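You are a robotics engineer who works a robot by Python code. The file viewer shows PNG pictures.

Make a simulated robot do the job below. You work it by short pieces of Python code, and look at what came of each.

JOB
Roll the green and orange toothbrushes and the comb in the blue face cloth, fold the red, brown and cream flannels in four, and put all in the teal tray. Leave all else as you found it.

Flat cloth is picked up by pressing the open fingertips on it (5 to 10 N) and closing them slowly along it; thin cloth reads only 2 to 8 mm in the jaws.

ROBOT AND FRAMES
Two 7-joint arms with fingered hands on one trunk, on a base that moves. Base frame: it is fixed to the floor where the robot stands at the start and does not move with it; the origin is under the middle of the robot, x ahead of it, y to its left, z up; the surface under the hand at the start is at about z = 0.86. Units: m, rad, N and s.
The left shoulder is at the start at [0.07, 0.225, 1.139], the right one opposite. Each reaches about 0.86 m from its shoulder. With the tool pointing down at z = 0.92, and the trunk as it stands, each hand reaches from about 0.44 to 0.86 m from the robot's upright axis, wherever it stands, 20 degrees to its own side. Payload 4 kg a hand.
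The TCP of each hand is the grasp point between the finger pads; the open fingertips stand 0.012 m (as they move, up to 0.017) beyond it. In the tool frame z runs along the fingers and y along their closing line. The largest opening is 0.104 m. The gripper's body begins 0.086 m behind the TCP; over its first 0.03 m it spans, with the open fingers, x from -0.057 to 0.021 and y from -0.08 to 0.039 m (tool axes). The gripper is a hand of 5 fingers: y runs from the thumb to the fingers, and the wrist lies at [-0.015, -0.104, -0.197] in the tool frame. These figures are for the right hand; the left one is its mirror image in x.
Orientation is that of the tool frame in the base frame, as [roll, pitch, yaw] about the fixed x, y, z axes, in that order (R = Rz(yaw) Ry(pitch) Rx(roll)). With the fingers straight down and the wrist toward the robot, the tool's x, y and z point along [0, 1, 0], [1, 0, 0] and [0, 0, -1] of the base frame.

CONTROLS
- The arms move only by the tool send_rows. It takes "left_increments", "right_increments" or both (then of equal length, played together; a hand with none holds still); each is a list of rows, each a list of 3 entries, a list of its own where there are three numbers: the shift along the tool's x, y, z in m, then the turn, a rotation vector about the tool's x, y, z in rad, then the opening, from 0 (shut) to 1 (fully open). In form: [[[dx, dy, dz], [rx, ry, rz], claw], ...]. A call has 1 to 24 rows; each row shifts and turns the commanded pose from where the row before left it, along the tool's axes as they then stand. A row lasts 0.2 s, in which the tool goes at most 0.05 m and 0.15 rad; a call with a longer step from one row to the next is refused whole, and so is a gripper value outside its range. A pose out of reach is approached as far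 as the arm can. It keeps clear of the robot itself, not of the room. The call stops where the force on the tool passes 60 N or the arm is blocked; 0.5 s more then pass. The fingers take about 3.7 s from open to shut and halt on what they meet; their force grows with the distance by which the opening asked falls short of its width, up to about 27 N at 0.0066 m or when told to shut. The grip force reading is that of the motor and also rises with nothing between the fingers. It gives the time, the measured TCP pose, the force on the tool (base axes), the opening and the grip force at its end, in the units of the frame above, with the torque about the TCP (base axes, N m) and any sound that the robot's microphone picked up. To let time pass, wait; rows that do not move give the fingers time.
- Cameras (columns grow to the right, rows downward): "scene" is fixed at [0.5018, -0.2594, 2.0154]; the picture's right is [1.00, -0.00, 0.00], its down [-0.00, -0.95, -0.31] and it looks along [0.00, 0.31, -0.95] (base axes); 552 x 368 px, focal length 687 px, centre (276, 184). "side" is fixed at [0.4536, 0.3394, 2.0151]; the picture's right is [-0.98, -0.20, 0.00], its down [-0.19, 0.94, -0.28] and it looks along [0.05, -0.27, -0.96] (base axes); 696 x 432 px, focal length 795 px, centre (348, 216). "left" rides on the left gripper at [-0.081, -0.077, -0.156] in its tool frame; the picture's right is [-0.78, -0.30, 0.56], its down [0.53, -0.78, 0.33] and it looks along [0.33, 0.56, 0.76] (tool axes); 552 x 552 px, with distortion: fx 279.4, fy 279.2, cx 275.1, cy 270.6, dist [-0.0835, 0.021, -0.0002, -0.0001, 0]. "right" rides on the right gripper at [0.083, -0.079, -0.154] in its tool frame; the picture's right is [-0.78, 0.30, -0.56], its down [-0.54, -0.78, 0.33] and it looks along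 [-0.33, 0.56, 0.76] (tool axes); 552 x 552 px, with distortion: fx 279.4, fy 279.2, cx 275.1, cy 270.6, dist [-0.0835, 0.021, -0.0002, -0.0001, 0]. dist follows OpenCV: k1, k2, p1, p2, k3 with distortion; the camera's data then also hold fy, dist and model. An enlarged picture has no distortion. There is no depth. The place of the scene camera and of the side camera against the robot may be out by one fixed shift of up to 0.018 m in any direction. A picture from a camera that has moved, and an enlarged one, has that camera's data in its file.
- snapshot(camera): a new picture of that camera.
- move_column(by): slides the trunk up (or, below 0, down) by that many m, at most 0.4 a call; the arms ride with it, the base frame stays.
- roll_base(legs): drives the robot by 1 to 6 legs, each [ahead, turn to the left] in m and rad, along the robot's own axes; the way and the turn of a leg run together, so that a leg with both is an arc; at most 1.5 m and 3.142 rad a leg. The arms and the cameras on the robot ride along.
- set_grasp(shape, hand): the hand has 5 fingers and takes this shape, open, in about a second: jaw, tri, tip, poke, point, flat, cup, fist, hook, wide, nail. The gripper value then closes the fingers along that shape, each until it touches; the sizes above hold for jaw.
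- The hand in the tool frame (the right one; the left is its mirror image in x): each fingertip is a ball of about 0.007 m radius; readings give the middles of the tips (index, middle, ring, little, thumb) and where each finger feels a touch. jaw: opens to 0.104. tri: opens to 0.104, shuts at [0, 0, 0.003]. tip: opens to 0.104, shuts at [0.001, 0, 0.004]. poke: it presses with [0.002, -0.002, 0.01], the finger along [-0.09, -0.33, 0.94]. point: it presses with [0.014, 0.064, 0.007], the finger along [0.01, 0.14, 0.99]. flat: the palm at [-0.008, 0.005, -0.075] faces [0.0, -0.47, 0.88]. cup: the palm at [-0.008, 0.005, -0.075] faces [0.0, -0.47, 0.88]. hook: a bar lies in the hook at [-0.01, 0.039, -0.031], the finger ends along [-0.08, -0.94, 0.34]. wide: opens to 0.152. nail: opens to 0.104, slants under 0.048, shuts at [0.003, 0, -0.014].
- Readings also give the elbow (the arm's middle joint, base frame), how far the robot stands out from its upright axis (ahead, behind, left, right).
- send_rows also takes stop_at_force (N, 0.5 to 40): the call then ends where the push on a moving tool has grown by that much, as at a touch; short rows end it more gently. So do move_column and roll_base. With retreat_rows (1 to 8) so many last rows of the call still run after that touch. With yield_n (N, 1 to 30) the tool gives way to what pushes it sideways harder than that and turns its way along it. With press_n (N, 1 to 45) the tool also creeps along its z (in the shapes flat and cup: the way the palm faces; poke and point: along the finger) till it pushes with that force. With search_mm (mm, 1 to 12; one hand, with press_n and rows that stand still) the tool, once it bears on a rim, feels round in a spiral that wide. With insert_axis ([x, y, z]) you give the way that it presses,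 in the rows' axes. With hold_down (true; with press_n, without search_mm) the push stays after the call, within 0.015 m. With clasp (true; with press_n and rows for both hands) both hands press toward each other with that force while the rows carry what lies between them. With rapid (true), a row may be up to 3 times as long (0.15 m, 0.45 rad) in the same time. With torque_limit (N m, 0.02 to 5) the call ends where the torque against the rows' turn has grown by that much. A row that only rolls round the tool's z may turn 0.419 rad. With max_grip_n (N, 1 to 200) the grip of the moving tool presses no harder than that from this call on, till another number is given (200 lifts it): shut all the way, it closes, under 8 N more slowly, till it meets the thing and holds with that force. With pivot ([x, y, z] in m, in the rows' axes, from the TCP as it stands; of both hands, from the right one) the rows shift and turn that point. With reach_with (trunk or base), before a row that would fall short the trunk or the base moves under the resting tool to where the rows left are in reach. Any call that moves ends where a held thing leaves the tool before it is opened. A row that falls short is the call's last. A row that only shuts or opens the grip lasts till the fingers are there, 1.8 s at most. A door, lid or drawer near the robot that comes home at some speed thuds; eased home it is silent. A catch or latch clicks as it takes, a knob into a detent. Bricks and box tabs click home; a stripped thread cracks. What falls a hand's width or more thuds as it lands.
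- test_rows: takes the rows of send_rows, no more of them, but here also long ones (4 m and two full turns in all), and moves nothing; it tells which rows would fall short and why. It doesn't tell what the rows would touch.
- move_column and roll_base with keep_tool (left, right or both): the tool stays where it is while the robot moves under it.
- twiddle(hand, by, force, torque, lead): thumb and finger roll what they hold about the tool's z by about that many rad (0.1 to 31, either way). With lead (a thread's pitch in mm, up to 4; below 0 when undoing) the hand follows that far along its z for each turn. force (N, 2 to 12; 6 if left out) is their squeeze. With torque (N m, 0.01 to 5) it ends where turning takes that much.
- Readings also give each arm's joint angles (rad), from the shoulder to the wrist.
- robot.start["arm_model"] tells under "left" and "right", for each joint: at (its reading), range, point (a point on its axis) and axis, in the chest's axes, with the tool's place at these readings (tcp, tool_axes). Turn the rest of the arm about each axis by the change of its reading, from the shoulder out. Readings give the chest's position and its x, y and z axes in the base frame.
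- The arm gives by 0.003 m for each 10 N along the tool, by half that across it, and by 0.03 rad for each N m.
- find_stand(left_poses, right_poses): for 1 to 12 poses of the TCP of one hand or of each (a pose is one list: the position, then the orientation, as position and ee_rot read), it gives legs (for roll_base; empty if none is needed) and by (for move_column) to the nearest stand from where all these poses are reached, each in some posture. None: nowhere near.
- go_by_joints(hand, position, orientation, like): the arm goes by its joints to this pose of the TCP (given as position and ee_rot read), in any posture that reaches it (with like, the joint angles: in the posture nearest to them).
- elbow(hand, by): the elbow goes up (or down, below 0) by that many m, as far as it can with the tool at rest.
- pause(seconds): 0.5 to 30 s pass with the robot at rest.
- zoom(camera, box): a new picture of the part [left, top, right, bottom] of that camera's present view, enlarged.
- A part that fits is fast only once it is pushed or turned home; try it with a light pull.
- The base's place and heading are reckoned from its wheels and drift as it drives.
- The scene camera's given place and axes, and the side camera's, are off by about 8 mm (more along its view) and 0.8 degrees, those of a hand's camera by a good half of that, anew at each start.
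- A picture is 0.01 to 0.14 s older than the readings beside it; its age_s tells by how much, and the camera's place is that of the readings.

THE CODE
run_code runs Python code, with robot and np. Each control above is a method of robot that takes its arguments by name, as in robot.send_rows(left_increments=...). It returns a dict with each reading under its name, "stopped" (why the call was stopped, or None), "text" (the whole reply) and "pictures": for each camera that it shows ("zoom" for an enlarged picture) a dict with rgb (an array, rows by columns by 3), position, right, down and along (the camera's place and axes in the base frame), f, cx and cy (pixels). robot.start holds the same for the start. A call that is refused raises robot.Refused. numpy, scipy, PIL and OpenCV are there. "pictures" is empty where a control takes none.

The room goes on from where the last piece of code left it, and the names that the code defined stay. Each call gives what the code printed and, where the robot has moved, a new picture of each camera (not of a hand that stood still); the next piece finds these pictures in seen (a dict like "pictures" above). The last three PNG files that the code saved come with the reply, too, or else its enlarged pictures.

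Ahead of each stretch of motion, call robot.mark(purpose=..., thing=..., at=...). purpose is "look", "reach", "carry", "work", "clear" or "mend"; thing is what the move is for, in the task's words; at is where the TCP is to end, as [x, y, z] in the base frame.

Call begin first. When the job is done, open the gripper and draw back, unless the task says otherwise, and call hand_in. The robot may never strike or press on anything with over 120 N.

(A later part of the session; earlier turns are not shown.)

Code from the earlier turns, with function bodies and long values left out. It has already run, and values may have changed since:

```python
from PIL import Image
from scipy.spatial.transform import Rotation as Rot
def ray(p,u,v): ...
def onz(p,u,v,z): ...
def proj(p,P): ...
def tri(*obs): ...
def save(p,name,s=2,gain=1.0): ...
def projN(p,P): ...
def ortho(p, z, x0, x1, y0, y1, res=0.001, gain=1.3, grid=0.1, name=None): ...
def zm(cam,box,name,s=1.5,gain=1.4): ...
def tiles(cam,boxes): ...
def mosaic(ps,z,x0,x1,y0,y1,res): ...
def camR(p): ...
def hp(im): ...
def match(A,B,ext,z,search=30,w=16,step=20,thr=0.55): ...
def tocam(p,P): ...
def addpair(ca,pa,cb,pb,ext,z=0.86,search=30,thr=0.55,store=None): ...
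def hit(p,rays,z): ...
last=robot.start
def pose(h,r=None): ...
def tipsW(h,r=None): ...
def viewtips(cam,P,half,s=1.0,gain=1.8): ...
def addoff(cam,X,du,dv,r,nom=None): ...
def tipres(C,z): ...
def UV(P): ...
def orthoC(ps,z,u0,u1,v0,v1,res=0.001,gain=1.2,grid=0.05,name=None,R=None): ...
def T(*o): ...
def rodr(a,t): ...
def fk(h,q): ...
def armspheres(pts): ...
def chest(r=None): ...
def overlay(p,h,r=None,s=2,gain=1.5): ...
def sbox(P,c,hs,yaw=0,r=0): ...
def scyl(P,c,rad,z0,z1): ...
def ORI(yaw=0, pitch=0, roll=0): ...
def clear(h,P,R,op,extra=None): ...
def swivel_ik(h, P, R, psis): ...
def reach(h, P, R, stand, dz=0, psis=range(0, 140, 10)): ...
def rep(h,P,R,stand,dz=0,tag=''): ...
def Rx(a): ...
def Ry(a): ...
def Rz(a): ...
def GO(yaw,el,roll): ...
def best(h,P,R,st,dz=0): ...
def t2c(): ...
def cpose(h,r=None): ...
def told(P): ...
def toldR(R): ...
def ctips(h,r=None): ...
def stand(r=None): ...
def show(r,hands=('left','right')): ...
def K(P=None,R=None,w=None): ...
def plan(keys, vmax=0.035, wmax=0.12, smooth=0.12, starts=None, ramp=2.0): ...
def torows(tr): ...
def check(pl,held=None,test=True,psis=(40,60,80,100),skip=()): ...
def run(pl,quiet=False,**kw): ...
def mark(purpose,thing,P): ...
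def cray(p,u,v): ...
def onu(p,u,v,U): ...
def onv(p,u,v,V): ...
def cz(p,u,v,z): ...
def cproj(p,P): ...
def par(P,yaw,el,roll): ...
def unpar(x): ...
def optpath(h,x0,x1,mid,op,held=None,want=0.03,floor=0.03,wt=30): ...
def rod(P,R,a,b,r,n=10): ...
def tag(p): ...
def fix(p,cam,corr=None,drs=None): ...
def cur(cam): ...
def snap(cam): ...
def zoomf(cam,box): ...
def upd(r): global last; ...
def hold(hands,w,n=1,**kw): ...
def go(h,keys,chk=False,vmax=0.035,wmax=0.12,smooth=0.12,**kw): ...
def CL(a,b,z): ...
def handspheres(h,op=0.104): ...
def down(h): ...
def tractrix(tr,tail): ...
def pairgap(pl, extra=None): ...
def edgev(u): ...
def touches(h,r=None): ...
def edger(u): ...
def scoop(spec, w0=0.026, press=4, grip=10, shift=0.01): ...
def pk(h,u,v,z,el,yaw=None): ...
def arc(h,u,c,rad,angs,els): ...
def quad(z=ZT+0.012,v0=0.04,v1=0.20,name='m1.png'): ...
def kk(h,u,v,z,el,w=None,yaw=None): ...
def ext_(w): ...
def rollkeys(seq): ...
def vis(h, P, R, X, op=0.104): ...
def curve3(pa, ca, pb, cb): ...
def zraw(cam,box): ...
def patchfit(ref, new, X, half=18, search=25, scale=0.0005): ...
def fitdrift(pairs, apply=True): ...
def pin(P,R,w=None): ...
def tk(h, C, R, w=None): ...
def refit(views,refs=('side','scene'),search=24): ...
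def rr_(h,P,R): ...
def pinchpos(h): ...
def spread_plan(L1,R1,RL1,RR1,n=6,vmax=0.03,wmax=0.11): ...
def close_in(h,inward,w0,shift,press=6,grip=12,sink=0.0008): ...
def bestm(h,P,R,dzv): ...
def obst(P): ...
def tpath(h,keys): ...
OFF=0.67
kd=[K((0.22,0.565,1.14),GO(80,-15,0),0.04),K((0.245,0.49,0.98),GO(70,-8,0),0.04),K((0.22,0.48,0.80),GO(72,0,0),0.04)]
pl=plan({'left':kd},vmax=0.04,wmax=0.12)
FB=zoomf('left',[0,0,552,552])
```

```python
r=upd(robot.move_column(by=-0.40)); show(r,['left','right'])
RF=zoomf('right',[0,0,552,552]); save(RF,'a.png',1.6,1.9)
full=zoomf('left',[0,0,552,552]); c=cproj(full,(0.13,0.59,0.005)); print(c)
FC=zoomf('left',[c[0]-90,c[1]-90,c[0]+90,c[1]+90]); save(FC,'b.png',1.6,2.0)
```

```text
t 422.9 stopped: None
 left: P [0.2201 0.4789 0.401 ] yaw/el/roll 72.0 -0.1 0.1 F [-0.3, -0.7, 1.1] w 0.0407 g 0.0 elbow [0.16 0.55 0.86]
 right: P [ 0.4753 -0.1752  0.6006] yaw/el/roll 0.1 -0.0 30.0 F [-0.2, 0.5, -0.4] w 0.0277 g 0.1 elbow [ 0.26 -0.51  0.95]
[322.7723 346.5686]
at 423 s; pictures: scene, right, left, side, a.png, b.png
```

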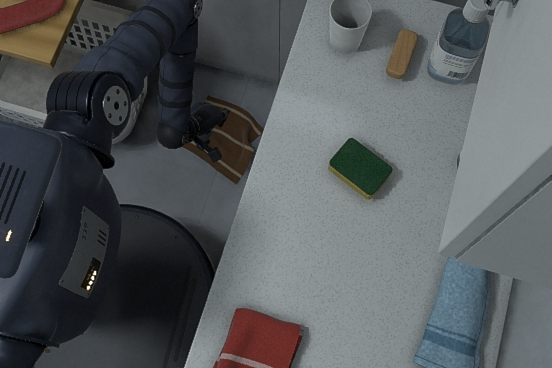

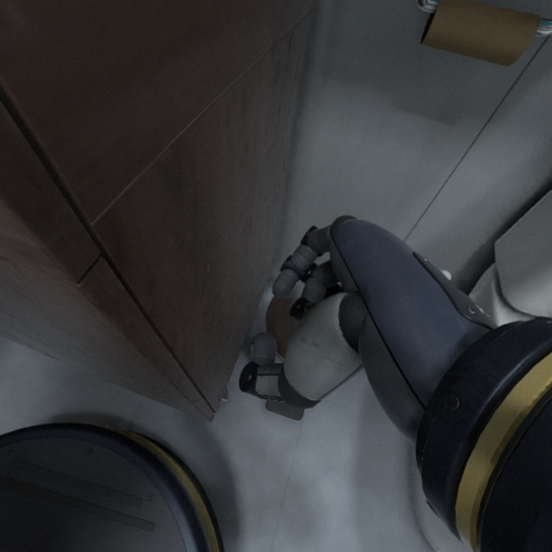

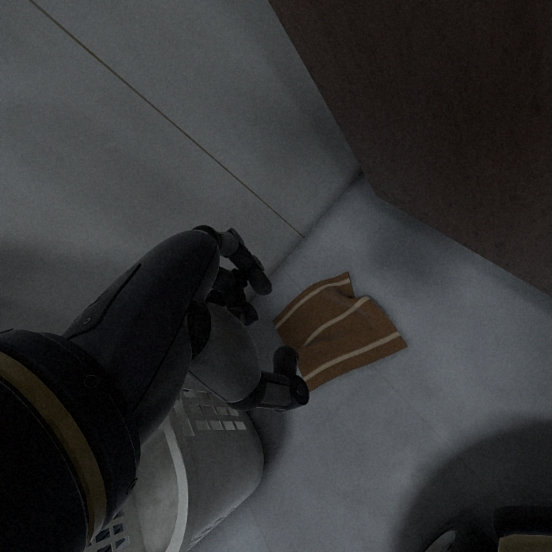

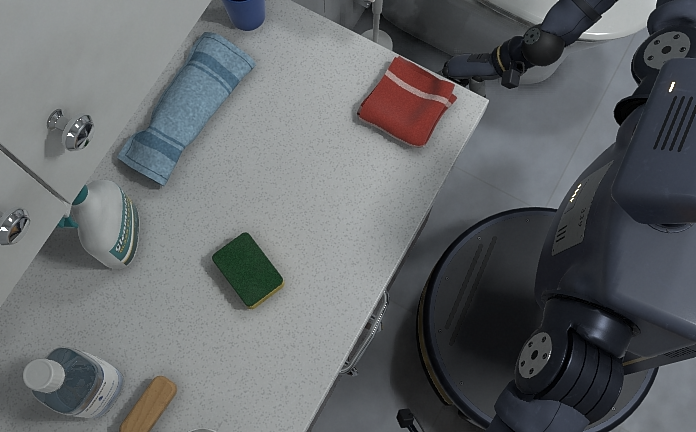

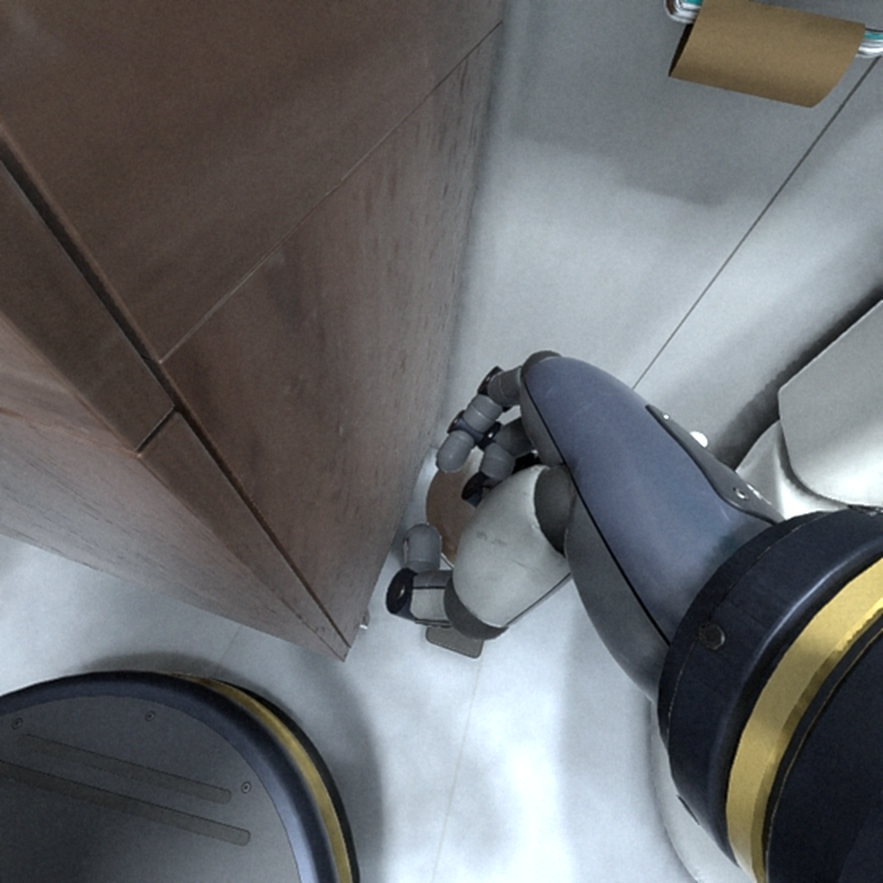

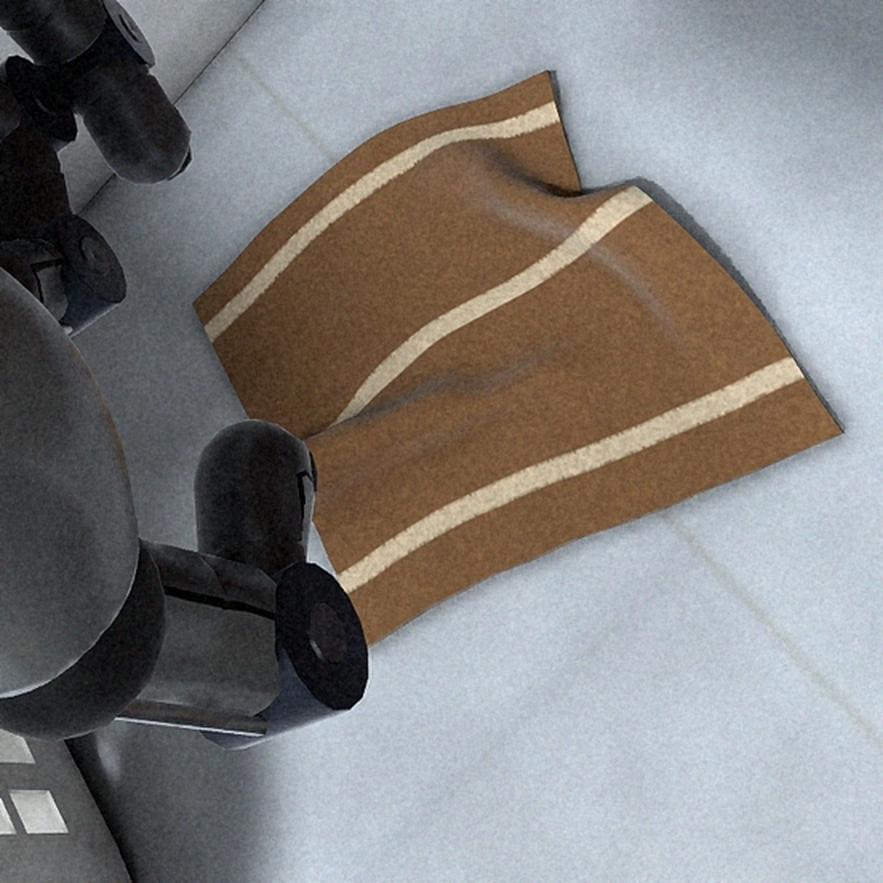

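```python
r=upd(robot.move_column(by=-0.27)); show(r,['left','right']); st,dz=stand(); print(st,dz)
Rf=GO(76,6,0)
pl=plan({'left':[K((0.12,0.52,0.10),GO(75,4,0),0.04),K((0.070,0.555,0.05),Rf,0.04)]},vmax=0.025,wmax=0.12); check(pl,psis=(160,200,240),skip=())
print(tpath('left',[K((0.12,0.52,0.10),GO(75,4,0),0.04),K((0.070,0.555,0.05),Rf,0.04),K((0.070,0.565,-0.006),Rf,0.04),K((0.074,0.581,-0.006),Rf,0.04)]))
full=zoomf('left',[0,0,552,552]); save(full,'a.png',1.6,2.2); FE=full
```

```text
t 426.8 stopped: None
 left: P [0.2198 0.4788 0.1312] yaw/el/roll 72.0 -0.1 0.1 F [-0.5, -0.5, 0.4] w 0.0407 g 0.1 elbow [0.17 0.55 0.59]
 right: P [ 0.4751 -0.1751  0.3302] yaw/el/roll 0.1 0.0 29.9 F [-0.5, 0.0, 0.1] w 0.0277 g 0.0 elbow [ 0.26 -0.51  0.68]
(np.float64(0.09167881250448505), np.float64(0.019661024016522012), np.float64(4.9205684927955335)) -0.40869999999999995
left 10 rows; hand {} low -0.8059 arm {'vanity': (-0.042, 0, 240), 'handles': (-0.072, 0, 240)} joint margin 0.21
  test: every row is in reach
left fingertips at the last pose, as now bent (base frame): [[0.251, 0.528, 0.065], [0.224, 0.505, 0.095], [0.207, 0.508, 0.104], [0.197, 0.513, 0.109], [0.222, 0.481, 0.061]]
(6, 'every row is in reach')
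at 427 s; pictures: scene, right, left, side, a.png
```

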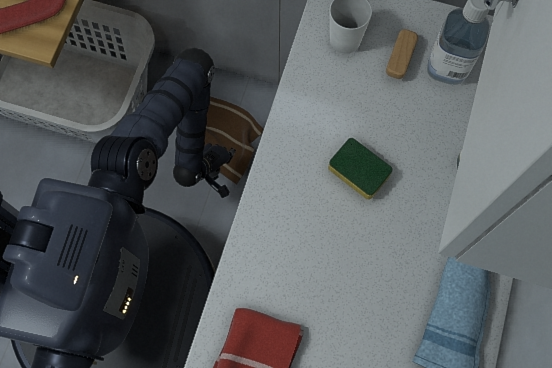

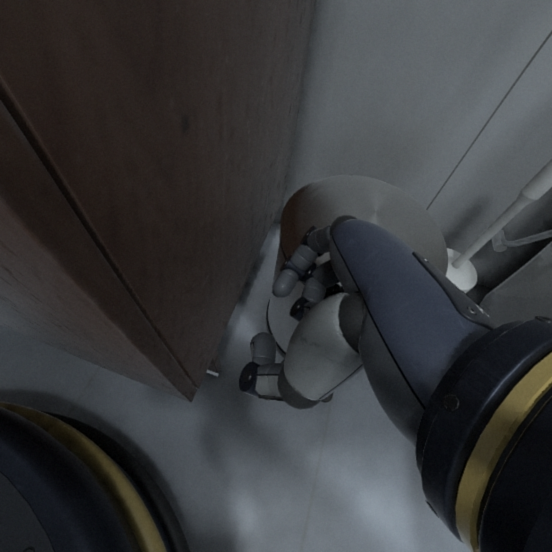

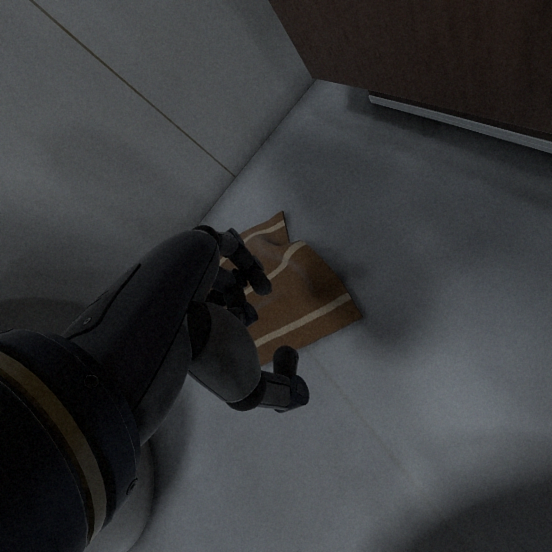

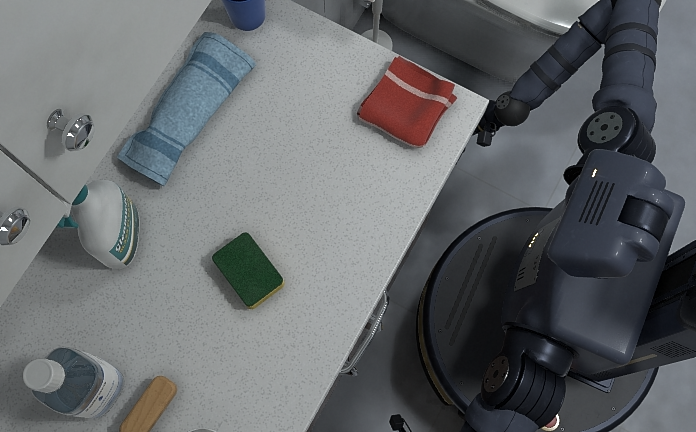

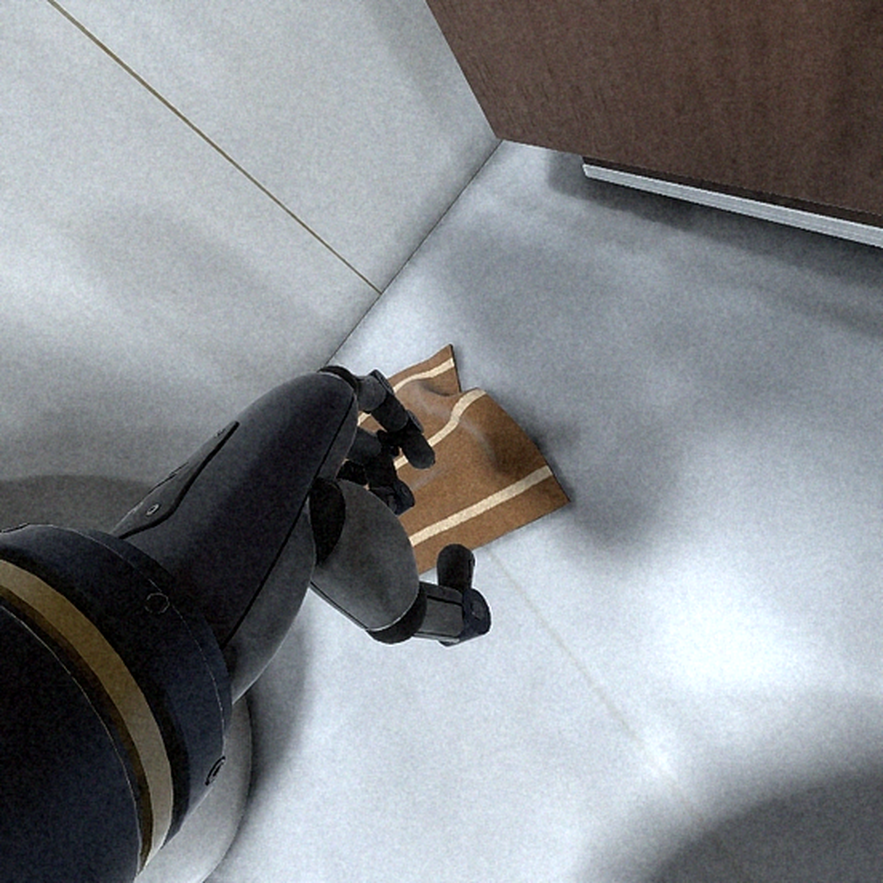

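```python
r=run(pl); print(last['left_joint angles'])
full=zoomf('left',[0,0,552,552]); c=cproj(full,(0.07,0.57,0.005)); print(c)
FG=zoomf('left',[c[0]-80,c[1]-80,c[0]+80,c[1]+80]); save(FG,'a.png',1.6,2.2)
Image.fromarray(np.hstack([orthoC(p,0.004,0.0,0.16,0.49,0.65,0.0003,g,0.01) for p,g in ((FG,2.2),(FC,2.0))])).save('b.png')
```

```text
t 429.3 stopped: None
 left: P [0.0695 0.5545 0.0488] yaw/el/roll 75.9 5.7 -0.0 F [-0.5, -0.4, 0.6] w 0.0407 g 0.1 elbow [0.02 0.49 0.54]
[-0.56, 0.904, -0.953, 1.244, -0.614, -0.953, 3.007]
[300.4549 319.7153]
at 429 s; pictures: scene, left, side, a.png, b.png
```

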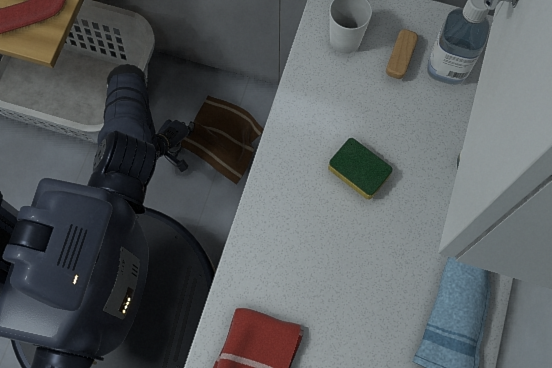

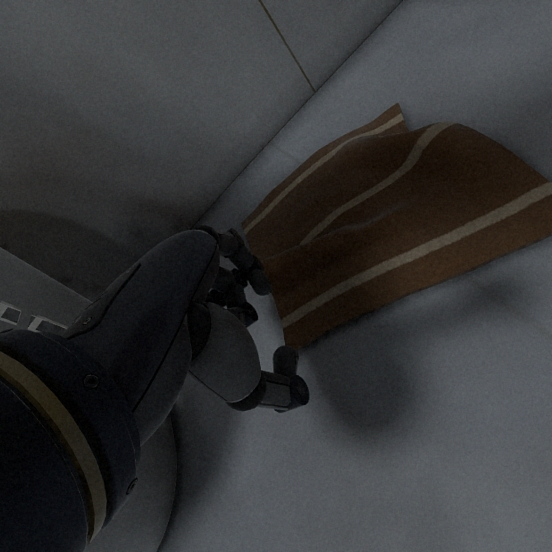

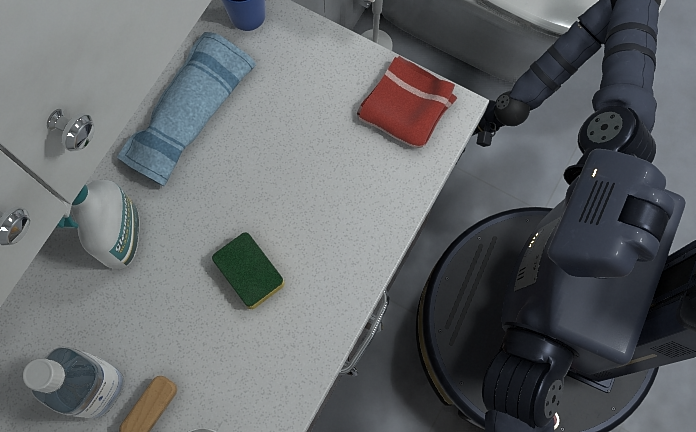

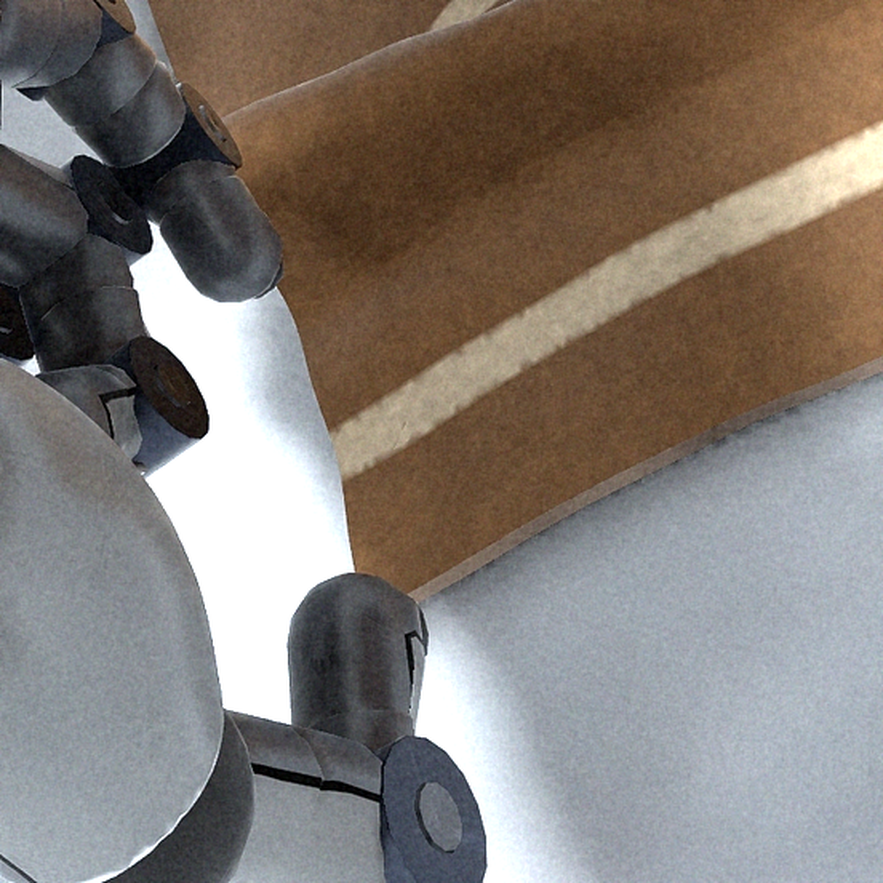

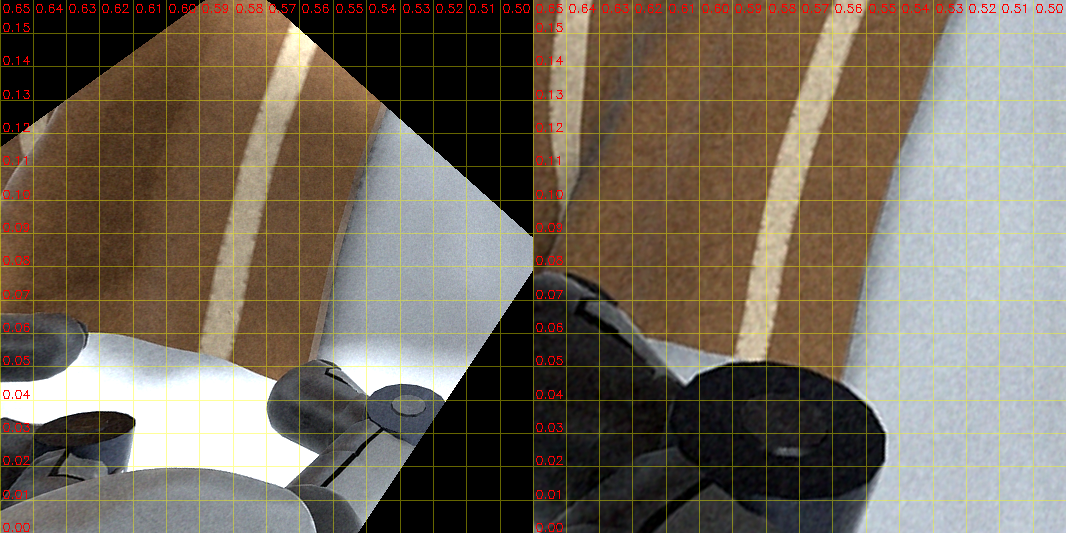

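```python
Rf=GO(82,2.5,0); Ps=np.array([0.0665,0.569,-0.004]); inw=np.array([np.cos(np.radians(82)),np.sin(np.radians(82)),0])
mark('reach','brown flannel',Ps)
pl=plan({'left':[K(Ps+[0,-0.003,0.028],Rf,0.04),K(Ps+[0,0,0.009],Rf,0.04)]},vmax=0.02,smooth=0.05); check(pl,psis=(160,180))
r=run(pl,quiet=True)
pl=plan({'left':[K(Ps,Rf)]},vmax=0.006); r=run(pl,stop_at_force=7)
r=hold('left',0.04,4,press_n=6,hold_down=True)
print([l for l in r['text'].split('\n') if 'left_touch' in l]); print(ctips('left')[[0,4]])
ZL_=zoomf('left',[220,240,400,420]); save(ZL_,'a.png',1.6,2.6)
```

```text
left 5 rows; hand {'floor': (0.011, 5)} low -0.8492 arm {} joint margin 0.15
  test: every row is in reach
left fingertips at the last pose, as now bent (base frame): [[0.251, 0.545, 0.02], [0.227, 0.521, 0.052], [0.21, 0.523, 0.061], [0.2, 0.526, 0.066], [0.227, 0.495, 0.019]]
t 431.9 stopped: None
 left: P [ 0.0667  0.5692 -0.0039] yaw/el/roll 82.1 2.5 0.2 F [-0.7, 0.8, 1.9] w 0.0407 g 0.0 elbow [0.   0.44 0.5 ]
t 432.9 stopped: None
 left: P [ 0.0668  0.57   -0.0055] yaw/el/roll 82.1 2.6 0.2 F [-0.3, -0.9, 6.9] w 0.0407 g 0.0 elbow [0.   0.43 0.49]
  left_touch [None, None, None, None, [0.0017, -0.0292, -0.0069]]
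['left_touch: [-, -, -, -, [0.0017, -0.0292, -0.0069]]']
[[0.0714 0.5966 0.0103]
 [0.065  0.541  0.008 ]]
at 433 s; pictures: scene, left, side, a.png
```

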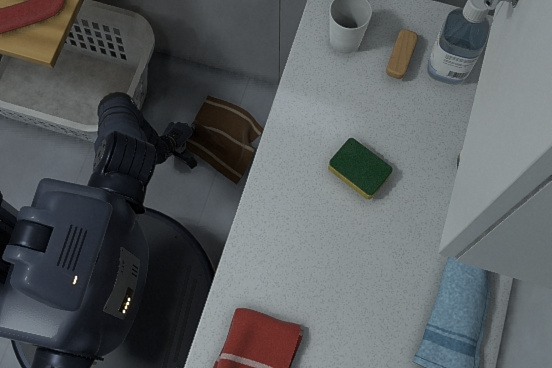

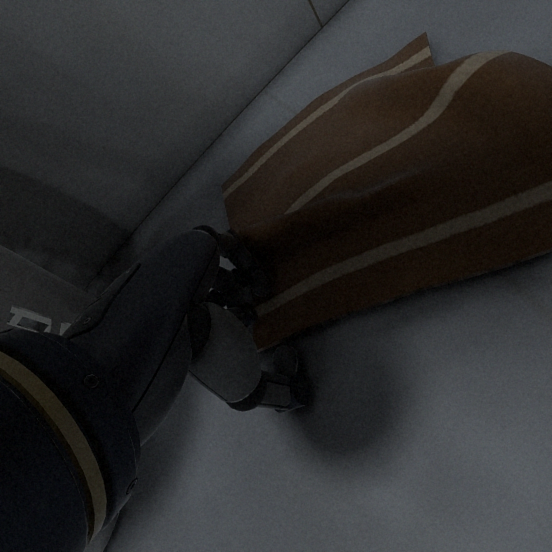

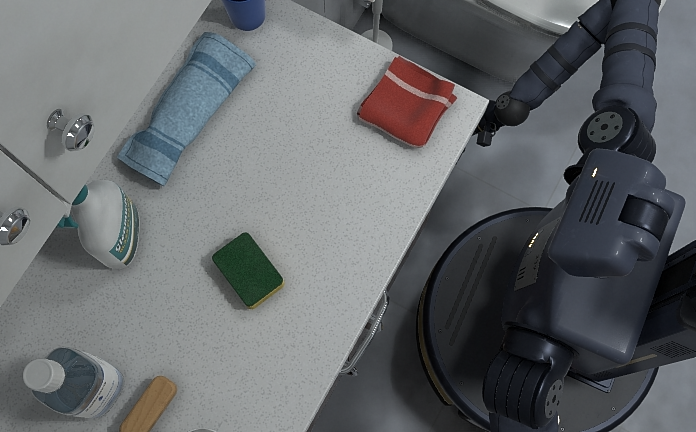

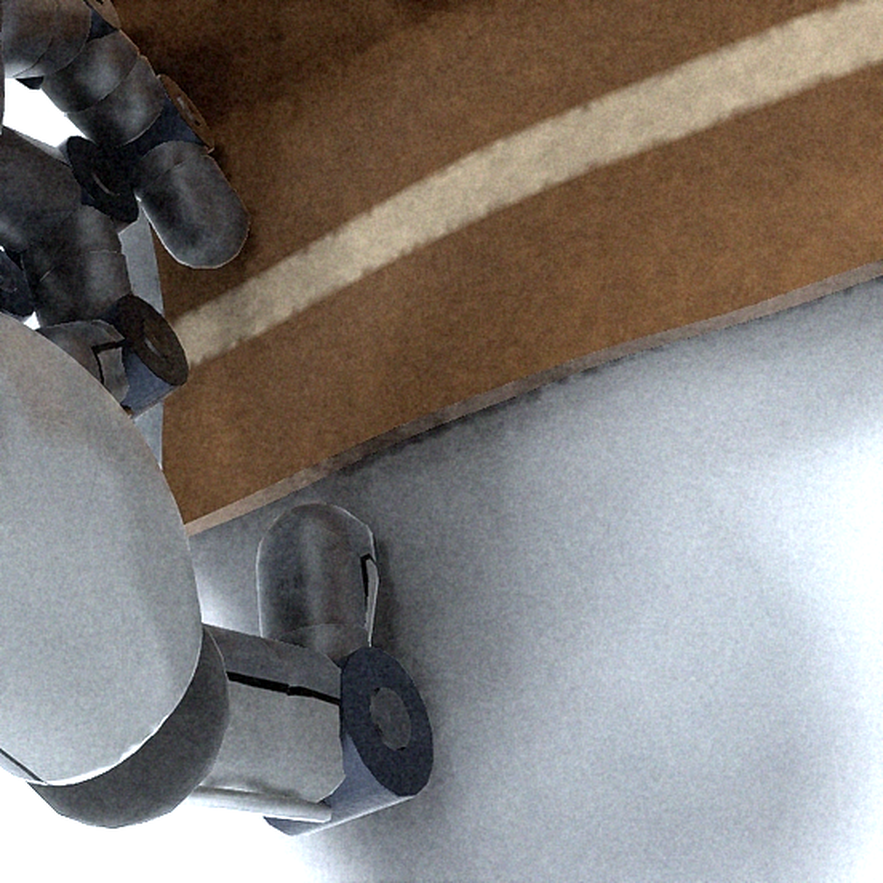

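```python
r=close_in('left',inw,0.04,0.014,press=6,grip=12,sink=0.0005)
print([l for l in r['text'].split('\n') if 'left_touch' in l or 'left_fingertips' in l])
ZL_=zoomf('left',[220,240,400,420]); save(ZL_,'a.png',1.6,2.6)
```

```text
t 435.8 stopped: None
 left: P [ 0.0674  0.584  -0.0065] yaw/el/roll 82.2 2.7 0.2 F [-2.5, -0.4, 6.1] w 0.0049 g 11.9 elbow [0.01 0.44 0.49]
['left_fingertips: [[-0.0055, 0.0075, -0.0156], [0.0079, -0.0019, -0.0595], [0.0254, -0.005, -0.0649], [0.0372, -0.0051, -0.0711], [-0.0013, -0.0089, -0.0165]]']
at 436 s; pictures: scene, left, side, a.png
```

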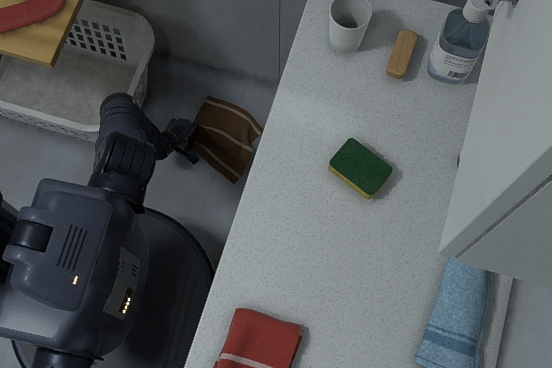

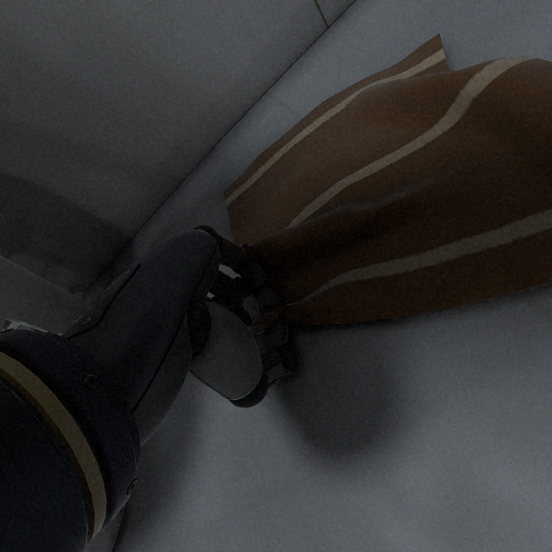

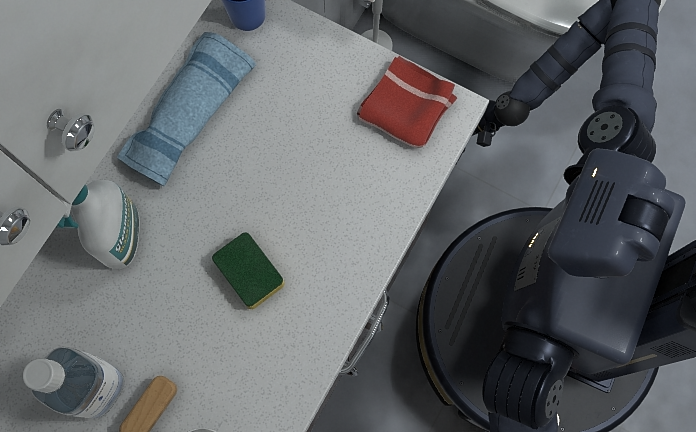

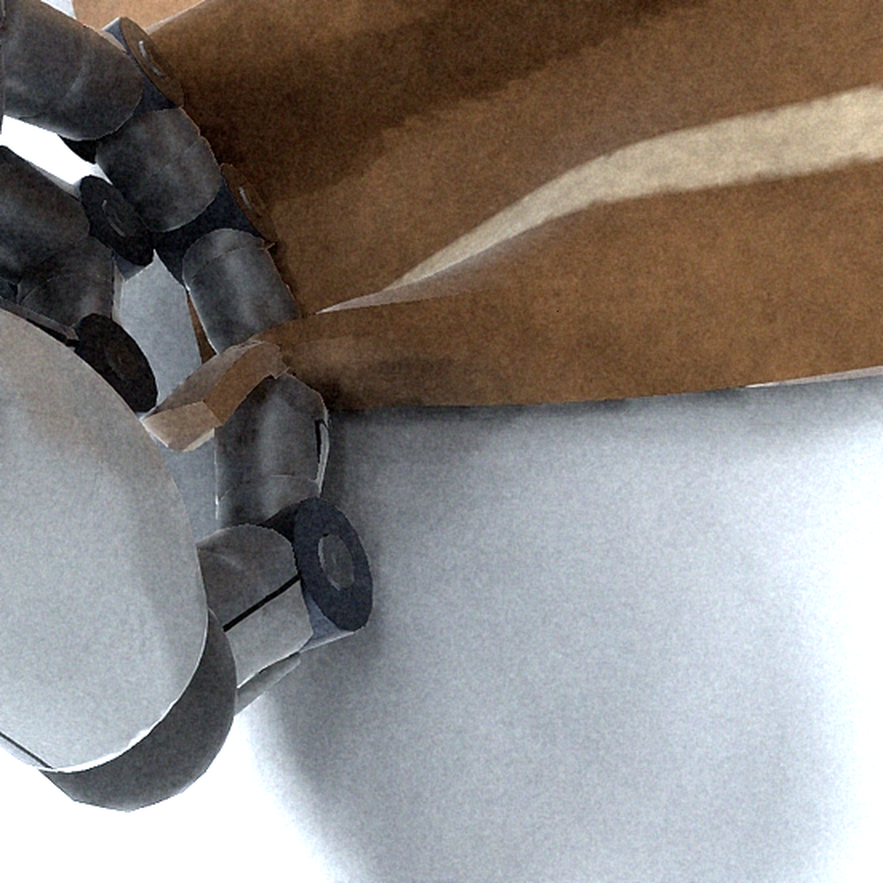

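```python
mark('carry','brown flannel',(0.20,0.50,0.36))
pl=plan({'left':[K((0.072,0.586,0.03),Rf),K((0.11,0.585,0.10),GO(81,0,0)),K((0.17,0.56,0.17),GO(78,-3,0))]},vmax=0.02,wmax=0.1); check(pl,psis=(170,190))
r=run(pl); print(last['left_joint angles'],last['left_fingertips'])
ZL_=zoomf('left',[220,240,400,420]); save(ZL_,'a.png',1.6,2.6)
```

```text
left 13 rows; hand {'floor': (0.001, 0)} low -0.8599 arm {} joint margin -0.02
  test: every row is in reach
left fingertips at the last pose, as now bent (base frame): [[0.342, 0.485, 0.183], [0.328, 0.486, 0.227], [0.312, 0.492, 0.233], [0.301, 0.498, 0.239], [0.332, 0.472, 0.184]]
t 438.8 stopped: None
 left: P [0.1717 0.5597 0.1676] yaw/el/roll 78.0 -3.0 -0.1 F [-2.7, 0.7, 1.3] w 0.0015 g 11.2 elbow [0.03 0.55 0.65]
[-0.99, 1.232, -0.319, 1.831, -0.162, -0.929, 2.59] [[-0.0071, 0.0058, -0.0153], [0.0079, -0.0019, -0.0595], [0.0254, -0.005, -0.0649], [0.0372, -0.0051, -0.0711], [-0.0027, -0.0088, -0.0154]]
at 439 s; pictures: scene, left, side, a.png
```

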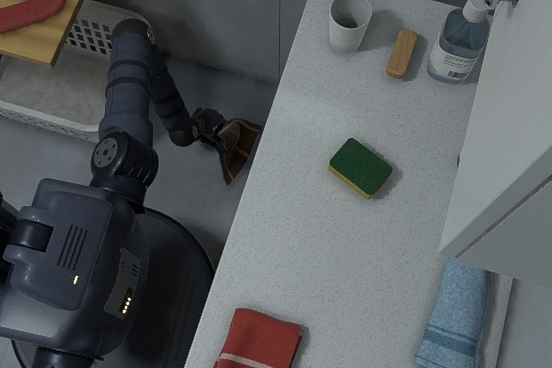

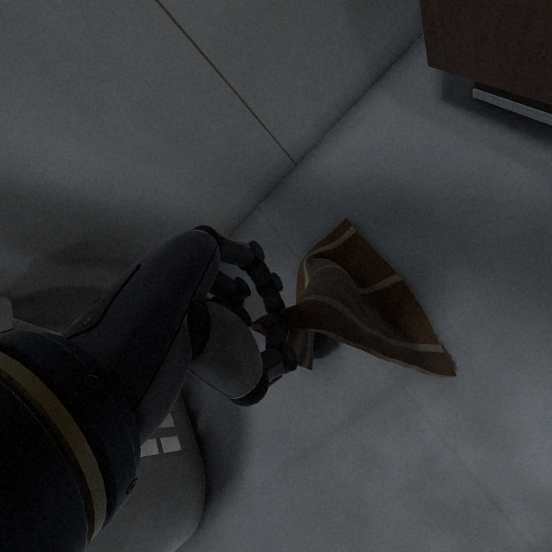

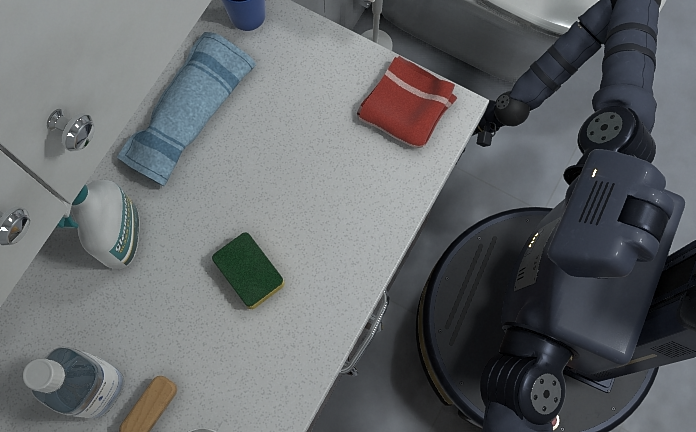

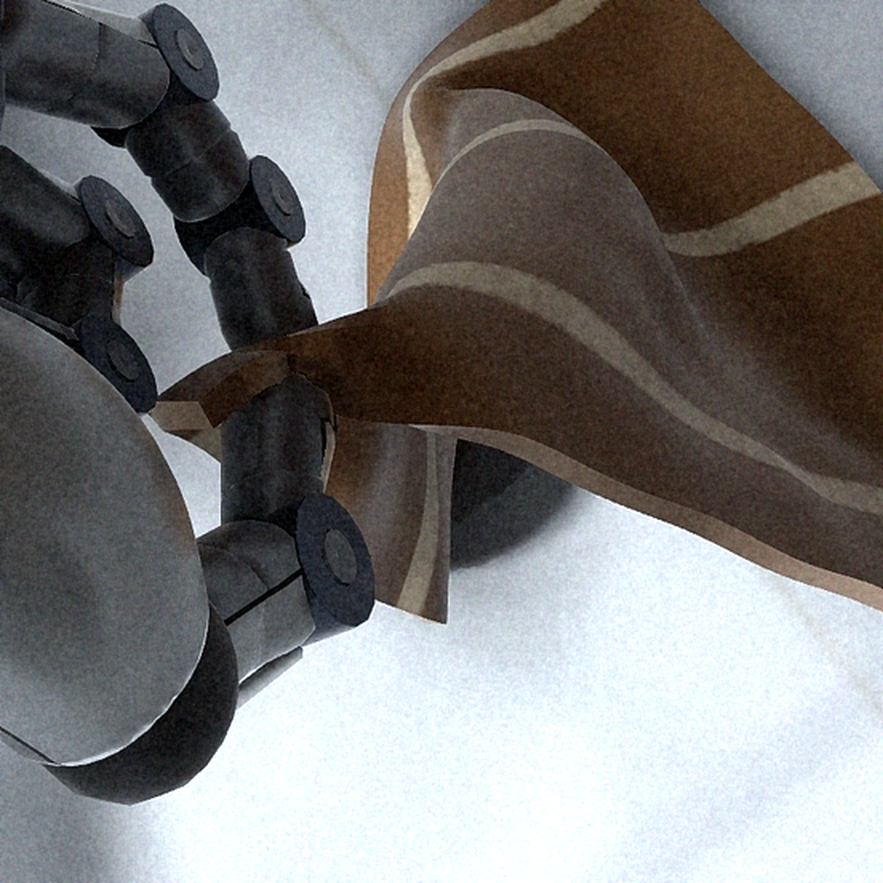

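```python
def off(keys,o): return [K(k[0]-[0,0,o],k[1],k[2]) for k in keys]
k0=[K((0.235,0.475,0.15),GO(62,-3,0))]
for nm,ku in dict(
 a=[K((0.28,0.47,0.98),GO(45,-12,0)),K((0.32,0.50,1.16),GO(28,-20,-5)),K((0.43,0.41,1.235),GO(10,-20,-10)),K((0.52,0.29,1.22),GO(0,-15,-10)),K((0.552,0.20,1.205),GO(0,-10,-10))],
 b=[K((0.28,0.44,0.95),GO(30,-15,-10)),K((0.31,0.44,1.15),GO(0,-20,-20)),K((0.41,0.38,1.22),GO(-10,-20,-20)),K((0.52,0.29,1.22),GO(0,-15,-10)),K((0.552,0.20,1.205),GO(0,-10,-10))]).items():
    print(nm,tpath('left',k0+off(ku,0.67)))
    print(nm,tpath('left',k0+off(ku,0.67)+off([K((0.43,0.27,1.09),GO(-35,-10,-15)),K((0.545,0.27,0.97),GO(-35,0,-10)),K((0.44,0.27,0.88),GO(-45,8,0)),K((0.48,0.26,0.856),GO(-90,6,0))],0.67)))
```

```text
a (18, 'every row is in reach')
a (24, 'left hand would fall short: row 17, 18, 19, 20, 21, 22, 23, 24 (row 17: joint 1 at its end (1 is at the shoulder); short by 0.008 m and 0.017 rad; another posture of the arm reaches the last pose; with reach_with the robot looks for a place from which the rows')
b (19, 'every row is in reach')
b (24, 'left hand would fall short: row 18, 19, 20, 21, 22, 23, 24 (row 18: joint 1 at its end (1 is at the shoulder); short by 0.077 m and 0.14 rad; another posture of the arm reaches the last pose; with reach_with the robot looks for a place from which the rows are ')
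at 439 s; pictures: scene, side
```

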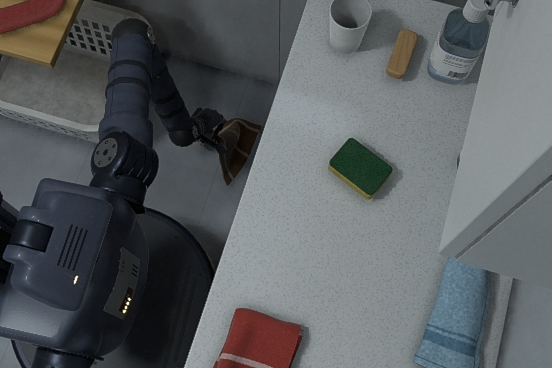

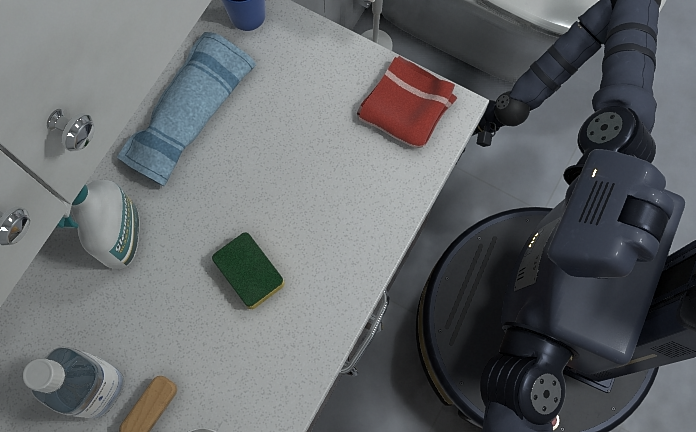

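```python
q0=np.array(last['left_joint angles']); Pt=np.array([0.235,0.475,0.17]); Rt=GO(66,-8,0)
sol,d=reach('left',Pt,Rt,st,dz,range(160,250,10))
for x in sol: print(x[0],x[1].round(2),x[4].round(2))
```

```text
160 [ 0.42  1.35 -1.85  1.97 -0.09 -1.06  2.72] [0.15 0.57 0.64]
170 [ 0.89  1.27 -2.4   1.97 -0.08 -1.07  2.89] [0.19 0.57 0.65]
180 [ 1.11  1.15 -2.72  1.97 -0.07 -1.08  3.06] [0.23 0.56 0.65]
190 [ 1.21  1.02 -2.91  1.97 -0.06 -1.09 -3.05] [0.28 0.54 0.65]
200 [ 1.25  0.88 -3.04  1.97 -0.04 -1.1  -2.88] [0.31 0.52 0.64]
210 [ 1.26  0.74  3.13  1.97 -0.03 -1.1  -2.72] [0.35 0.49 0.64]
220 [ 1.25  0.6   3.03  1.97 -0.01 -1.11 -2.55] [0.38 0.46 0.62]
230 [ 1.22  0.46  2.94  1.97  0.   -1.11 -2.38] [0.4  0.42 0.61]
240 [ 1.19  0.32  2.86  1.97  0.02 -1.11 -2.22] [0.41 0.38 0.6 ]
at 439 s; pictures: none, as the robot has not moved
```

```python
Pt=np.array([0.245,0.465,0.15]); Rt=GO(62,-8,0)
sol,d=reach('left',Pt,Rt,st,dz,range(150,176,5))
for x in sol: print(x[0],x[1].round(2),x[4].round(2))
q1=[x for x in sol if x[0]==165][0][1]
Rb_=Rz(st[2]); c0=np.array([st[0],st[1],1.1385+dz])
for t in np.linspace(0,1,7):
    p,R,pts,_=fk('left',q0+(q1-q0)*t); print((Rb_@p+c0).round(3),(Rb_@R[:,2]).round(2),(Rb_@pts[3]+c0).round(2))
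```

```text
150 [-0.01  1.28 -1.35  1.9  -0.12 -1.03  2.55] [0.12 0.56 0.62]
155 [ 0.24  1.29 -1.64  1.9  -0.12 -1.04  2.63] [0.14 0.56 0.62]
160 [ 0.48  1.27 -1.92  1.9  -0.11 -1.05  2.72] [0.16 0.56 0.63]
165 [ 0.68  1.24 -2.16  1.9  -0.11 -1.05  2.8 ] [0.18 0.56 0.63]
170 [ 0.83  1.2  -2.36  1.9  -0.1  -1.06  2.88] [0.2  0.56 0.63]
175 [ 0.95  1.15 -2.52  1.9  -0.09 -1.07  2.97] [0.23 0.55 0.63]
[0.171 0.559 0.168] [-0.01 -0.05 -1.  ] [0.03 0.55 0.65]
[0.188 0.512 0.148] [-0.   -0.13 -0.99] [0.05 0.55 0.63]
[0.204 0.474 0.136] [-0.01 -0.18 -0.98] [0.07 0.55 0.61]
[0.218 0.449 0.132] [-0.02 -0.21 -0.98] [0.1  0.55 0.6 ]
[0.23  0.439 0.133] [-0.04 -0.2  -0.98] [0.13 0.56 0.6 ]
[0.239 0.445 0.139] [-0.05 -0.18 -0.98] [0.16 0.56 0.61]
[0.245 0.465 0.15 ] [-0.07 -0.12 -0.99] [0.18 0.56 0.63]
at 439 s; pictures: none, as the robot has not moved
```

```python
q1=reach('left',Pt,Rt,st,dz,[162])[0][0][1]
A_,b_=t2c()
r=upd(robot.go_by_joints(hand='left',position=told(Pt),orientation=Rot.from_matrix(A_.T@Rt).as_euler('xyz').tolist(),like=[float(x) for x in q1])); show(r,['left'])
print(last['left_joint angles'],last['left_fingertips'])
E=A_@np.array(last['left_elbow'])+b_; print(E)
ZL_=zoomf('left',[220,240,400,420]); save(ZL_,'a.png',1.6,2.6)
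fold=[K((0.43,0.27,1.09),GO(-35,-10,-15)),K((0.545,0.27,0.97),GO(-35,0,-10)),K((0.44,0.27,0.88),GO(-45,8,0)),K((0.48,0.26,0.856),GO(-90,6,0))]
KA=[K((0.28,0.47,0.98),GO(45,-12,0)),K((0.32,0.50,1.16),GO(28,-20,-5)),K((0.43,0.41,1.235),GO(10,-20,-10)),K((0.52,0.29,1.22),GO(0,-15,-10)),K((0.552,0.20,1.205),GO(0,-10,-10))]
KB=[K((0.28,0.44,0.95),GO(30,-15,-10)),K((0.31,0.44,1.15),GO(0,-20,-20)),K((0.41,0.38,1.22),GO(-10,-20,-20)),K((0.52,0.29,1.22),GO(0,-15,-10)),K((0.552,0.20,1.205),GO(0,-10,-10))]
for ku in (KA,KB): print(tpath('left',off(ku+fold,0.67)))
```

```text
t 442.3 stopped: None
 left: P [0.245  0.4649 0.1501] yaw/el/roll 62.0 -7.9 0.1 F [-1.3, -0.3, 1.3] w 0.0015 g 12.3 elbow [0.17 0.56 0.63]
[0.524, 1.265, -1.979, 1.897, -0.112, -1.051, 2.733] [[-0.0048, 0.006, -0.0152], [0.0079, -0.0019, -0.0595], [0.0254, -0.005, -0.0649], [0.0372, -0.0051, -0.0711], [-0.0027, -0.0088, -0.0154]]
[0.1669 0.5626 0.626 ]
(24, 'every row is in reach')
(24, 'left hand would fall short: row 10, 11, 12, 13, 14, 17, 18, 19, 20, 21, 22, 23, 24 (row 10: joint 2, 7 at its end (1 is at the shoulder); short by 0.024 m and 0.035 rad; another posture of the arm reaches the last pose; with reach_with the robot looks for a pl')
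at 442 s; pictures: scene, left, side, a.png
```

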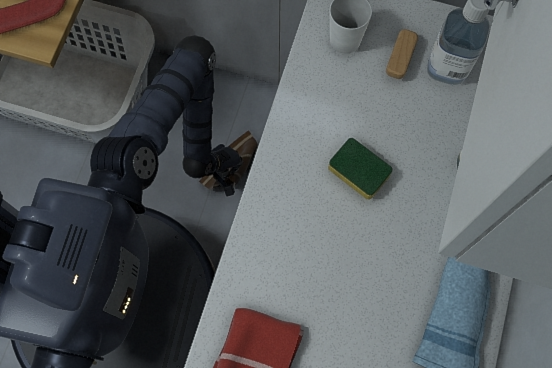

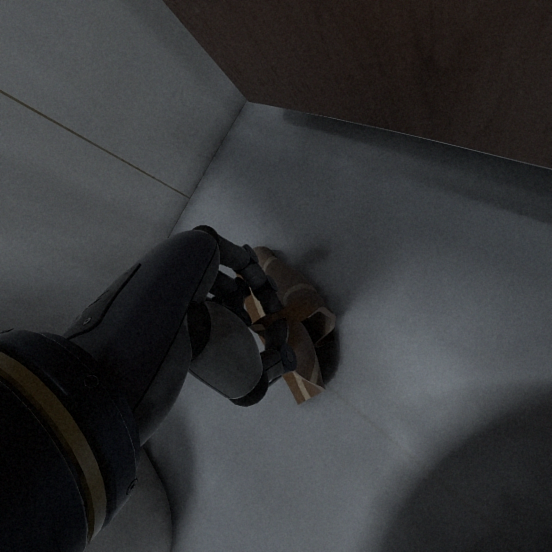

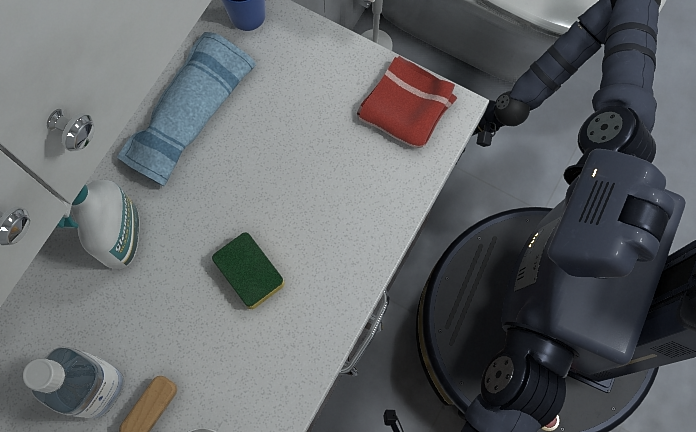

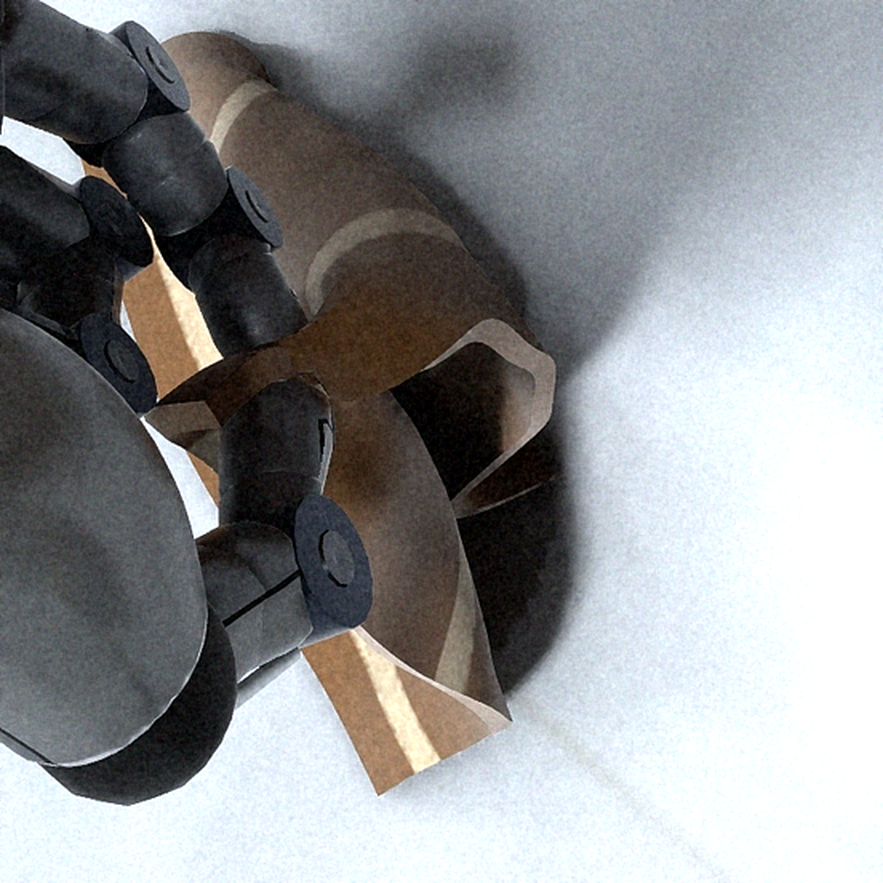

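```python
mark('carry','brown flannel',(0.552,0.20,1.205))
r=upd(robot.move_column(by=0.40)); show(r,['left','right']); print(last['left_fingertips'])
ZL_=zoomf('left',[200,220,420,440]); save(ZL_,'a.png',1.6,2.3)
```

```text
t 447.6 stopped: None
 left: P [0.2453 0.4654 0.5495] yaw/el/roll 62.0 -7.9 0.1 F [0.9, 0.6, 1.7] w 0.0015 g 12.1 elbow [0.17 0.56 1.03]
 right: P [ 0.475 -0.175  0.729] yaw/el/roll 0.1 0.0 29.9 F [-0.5, 0.3, -1.8] w 0.0277 g 0.0 elbow [ 0.26 -0.51  1.08]
[[-0.0048, 0.006, -0.0152], [0.0079, -0.0019, -0.0595], [0.0254, -0.005, -0.0649], [0.0372, -0.0051, -0.0711], [-0.0027, -0.0088, -0.0154]]
at 448 s; pictures: scene, right, left, side, a.png
```

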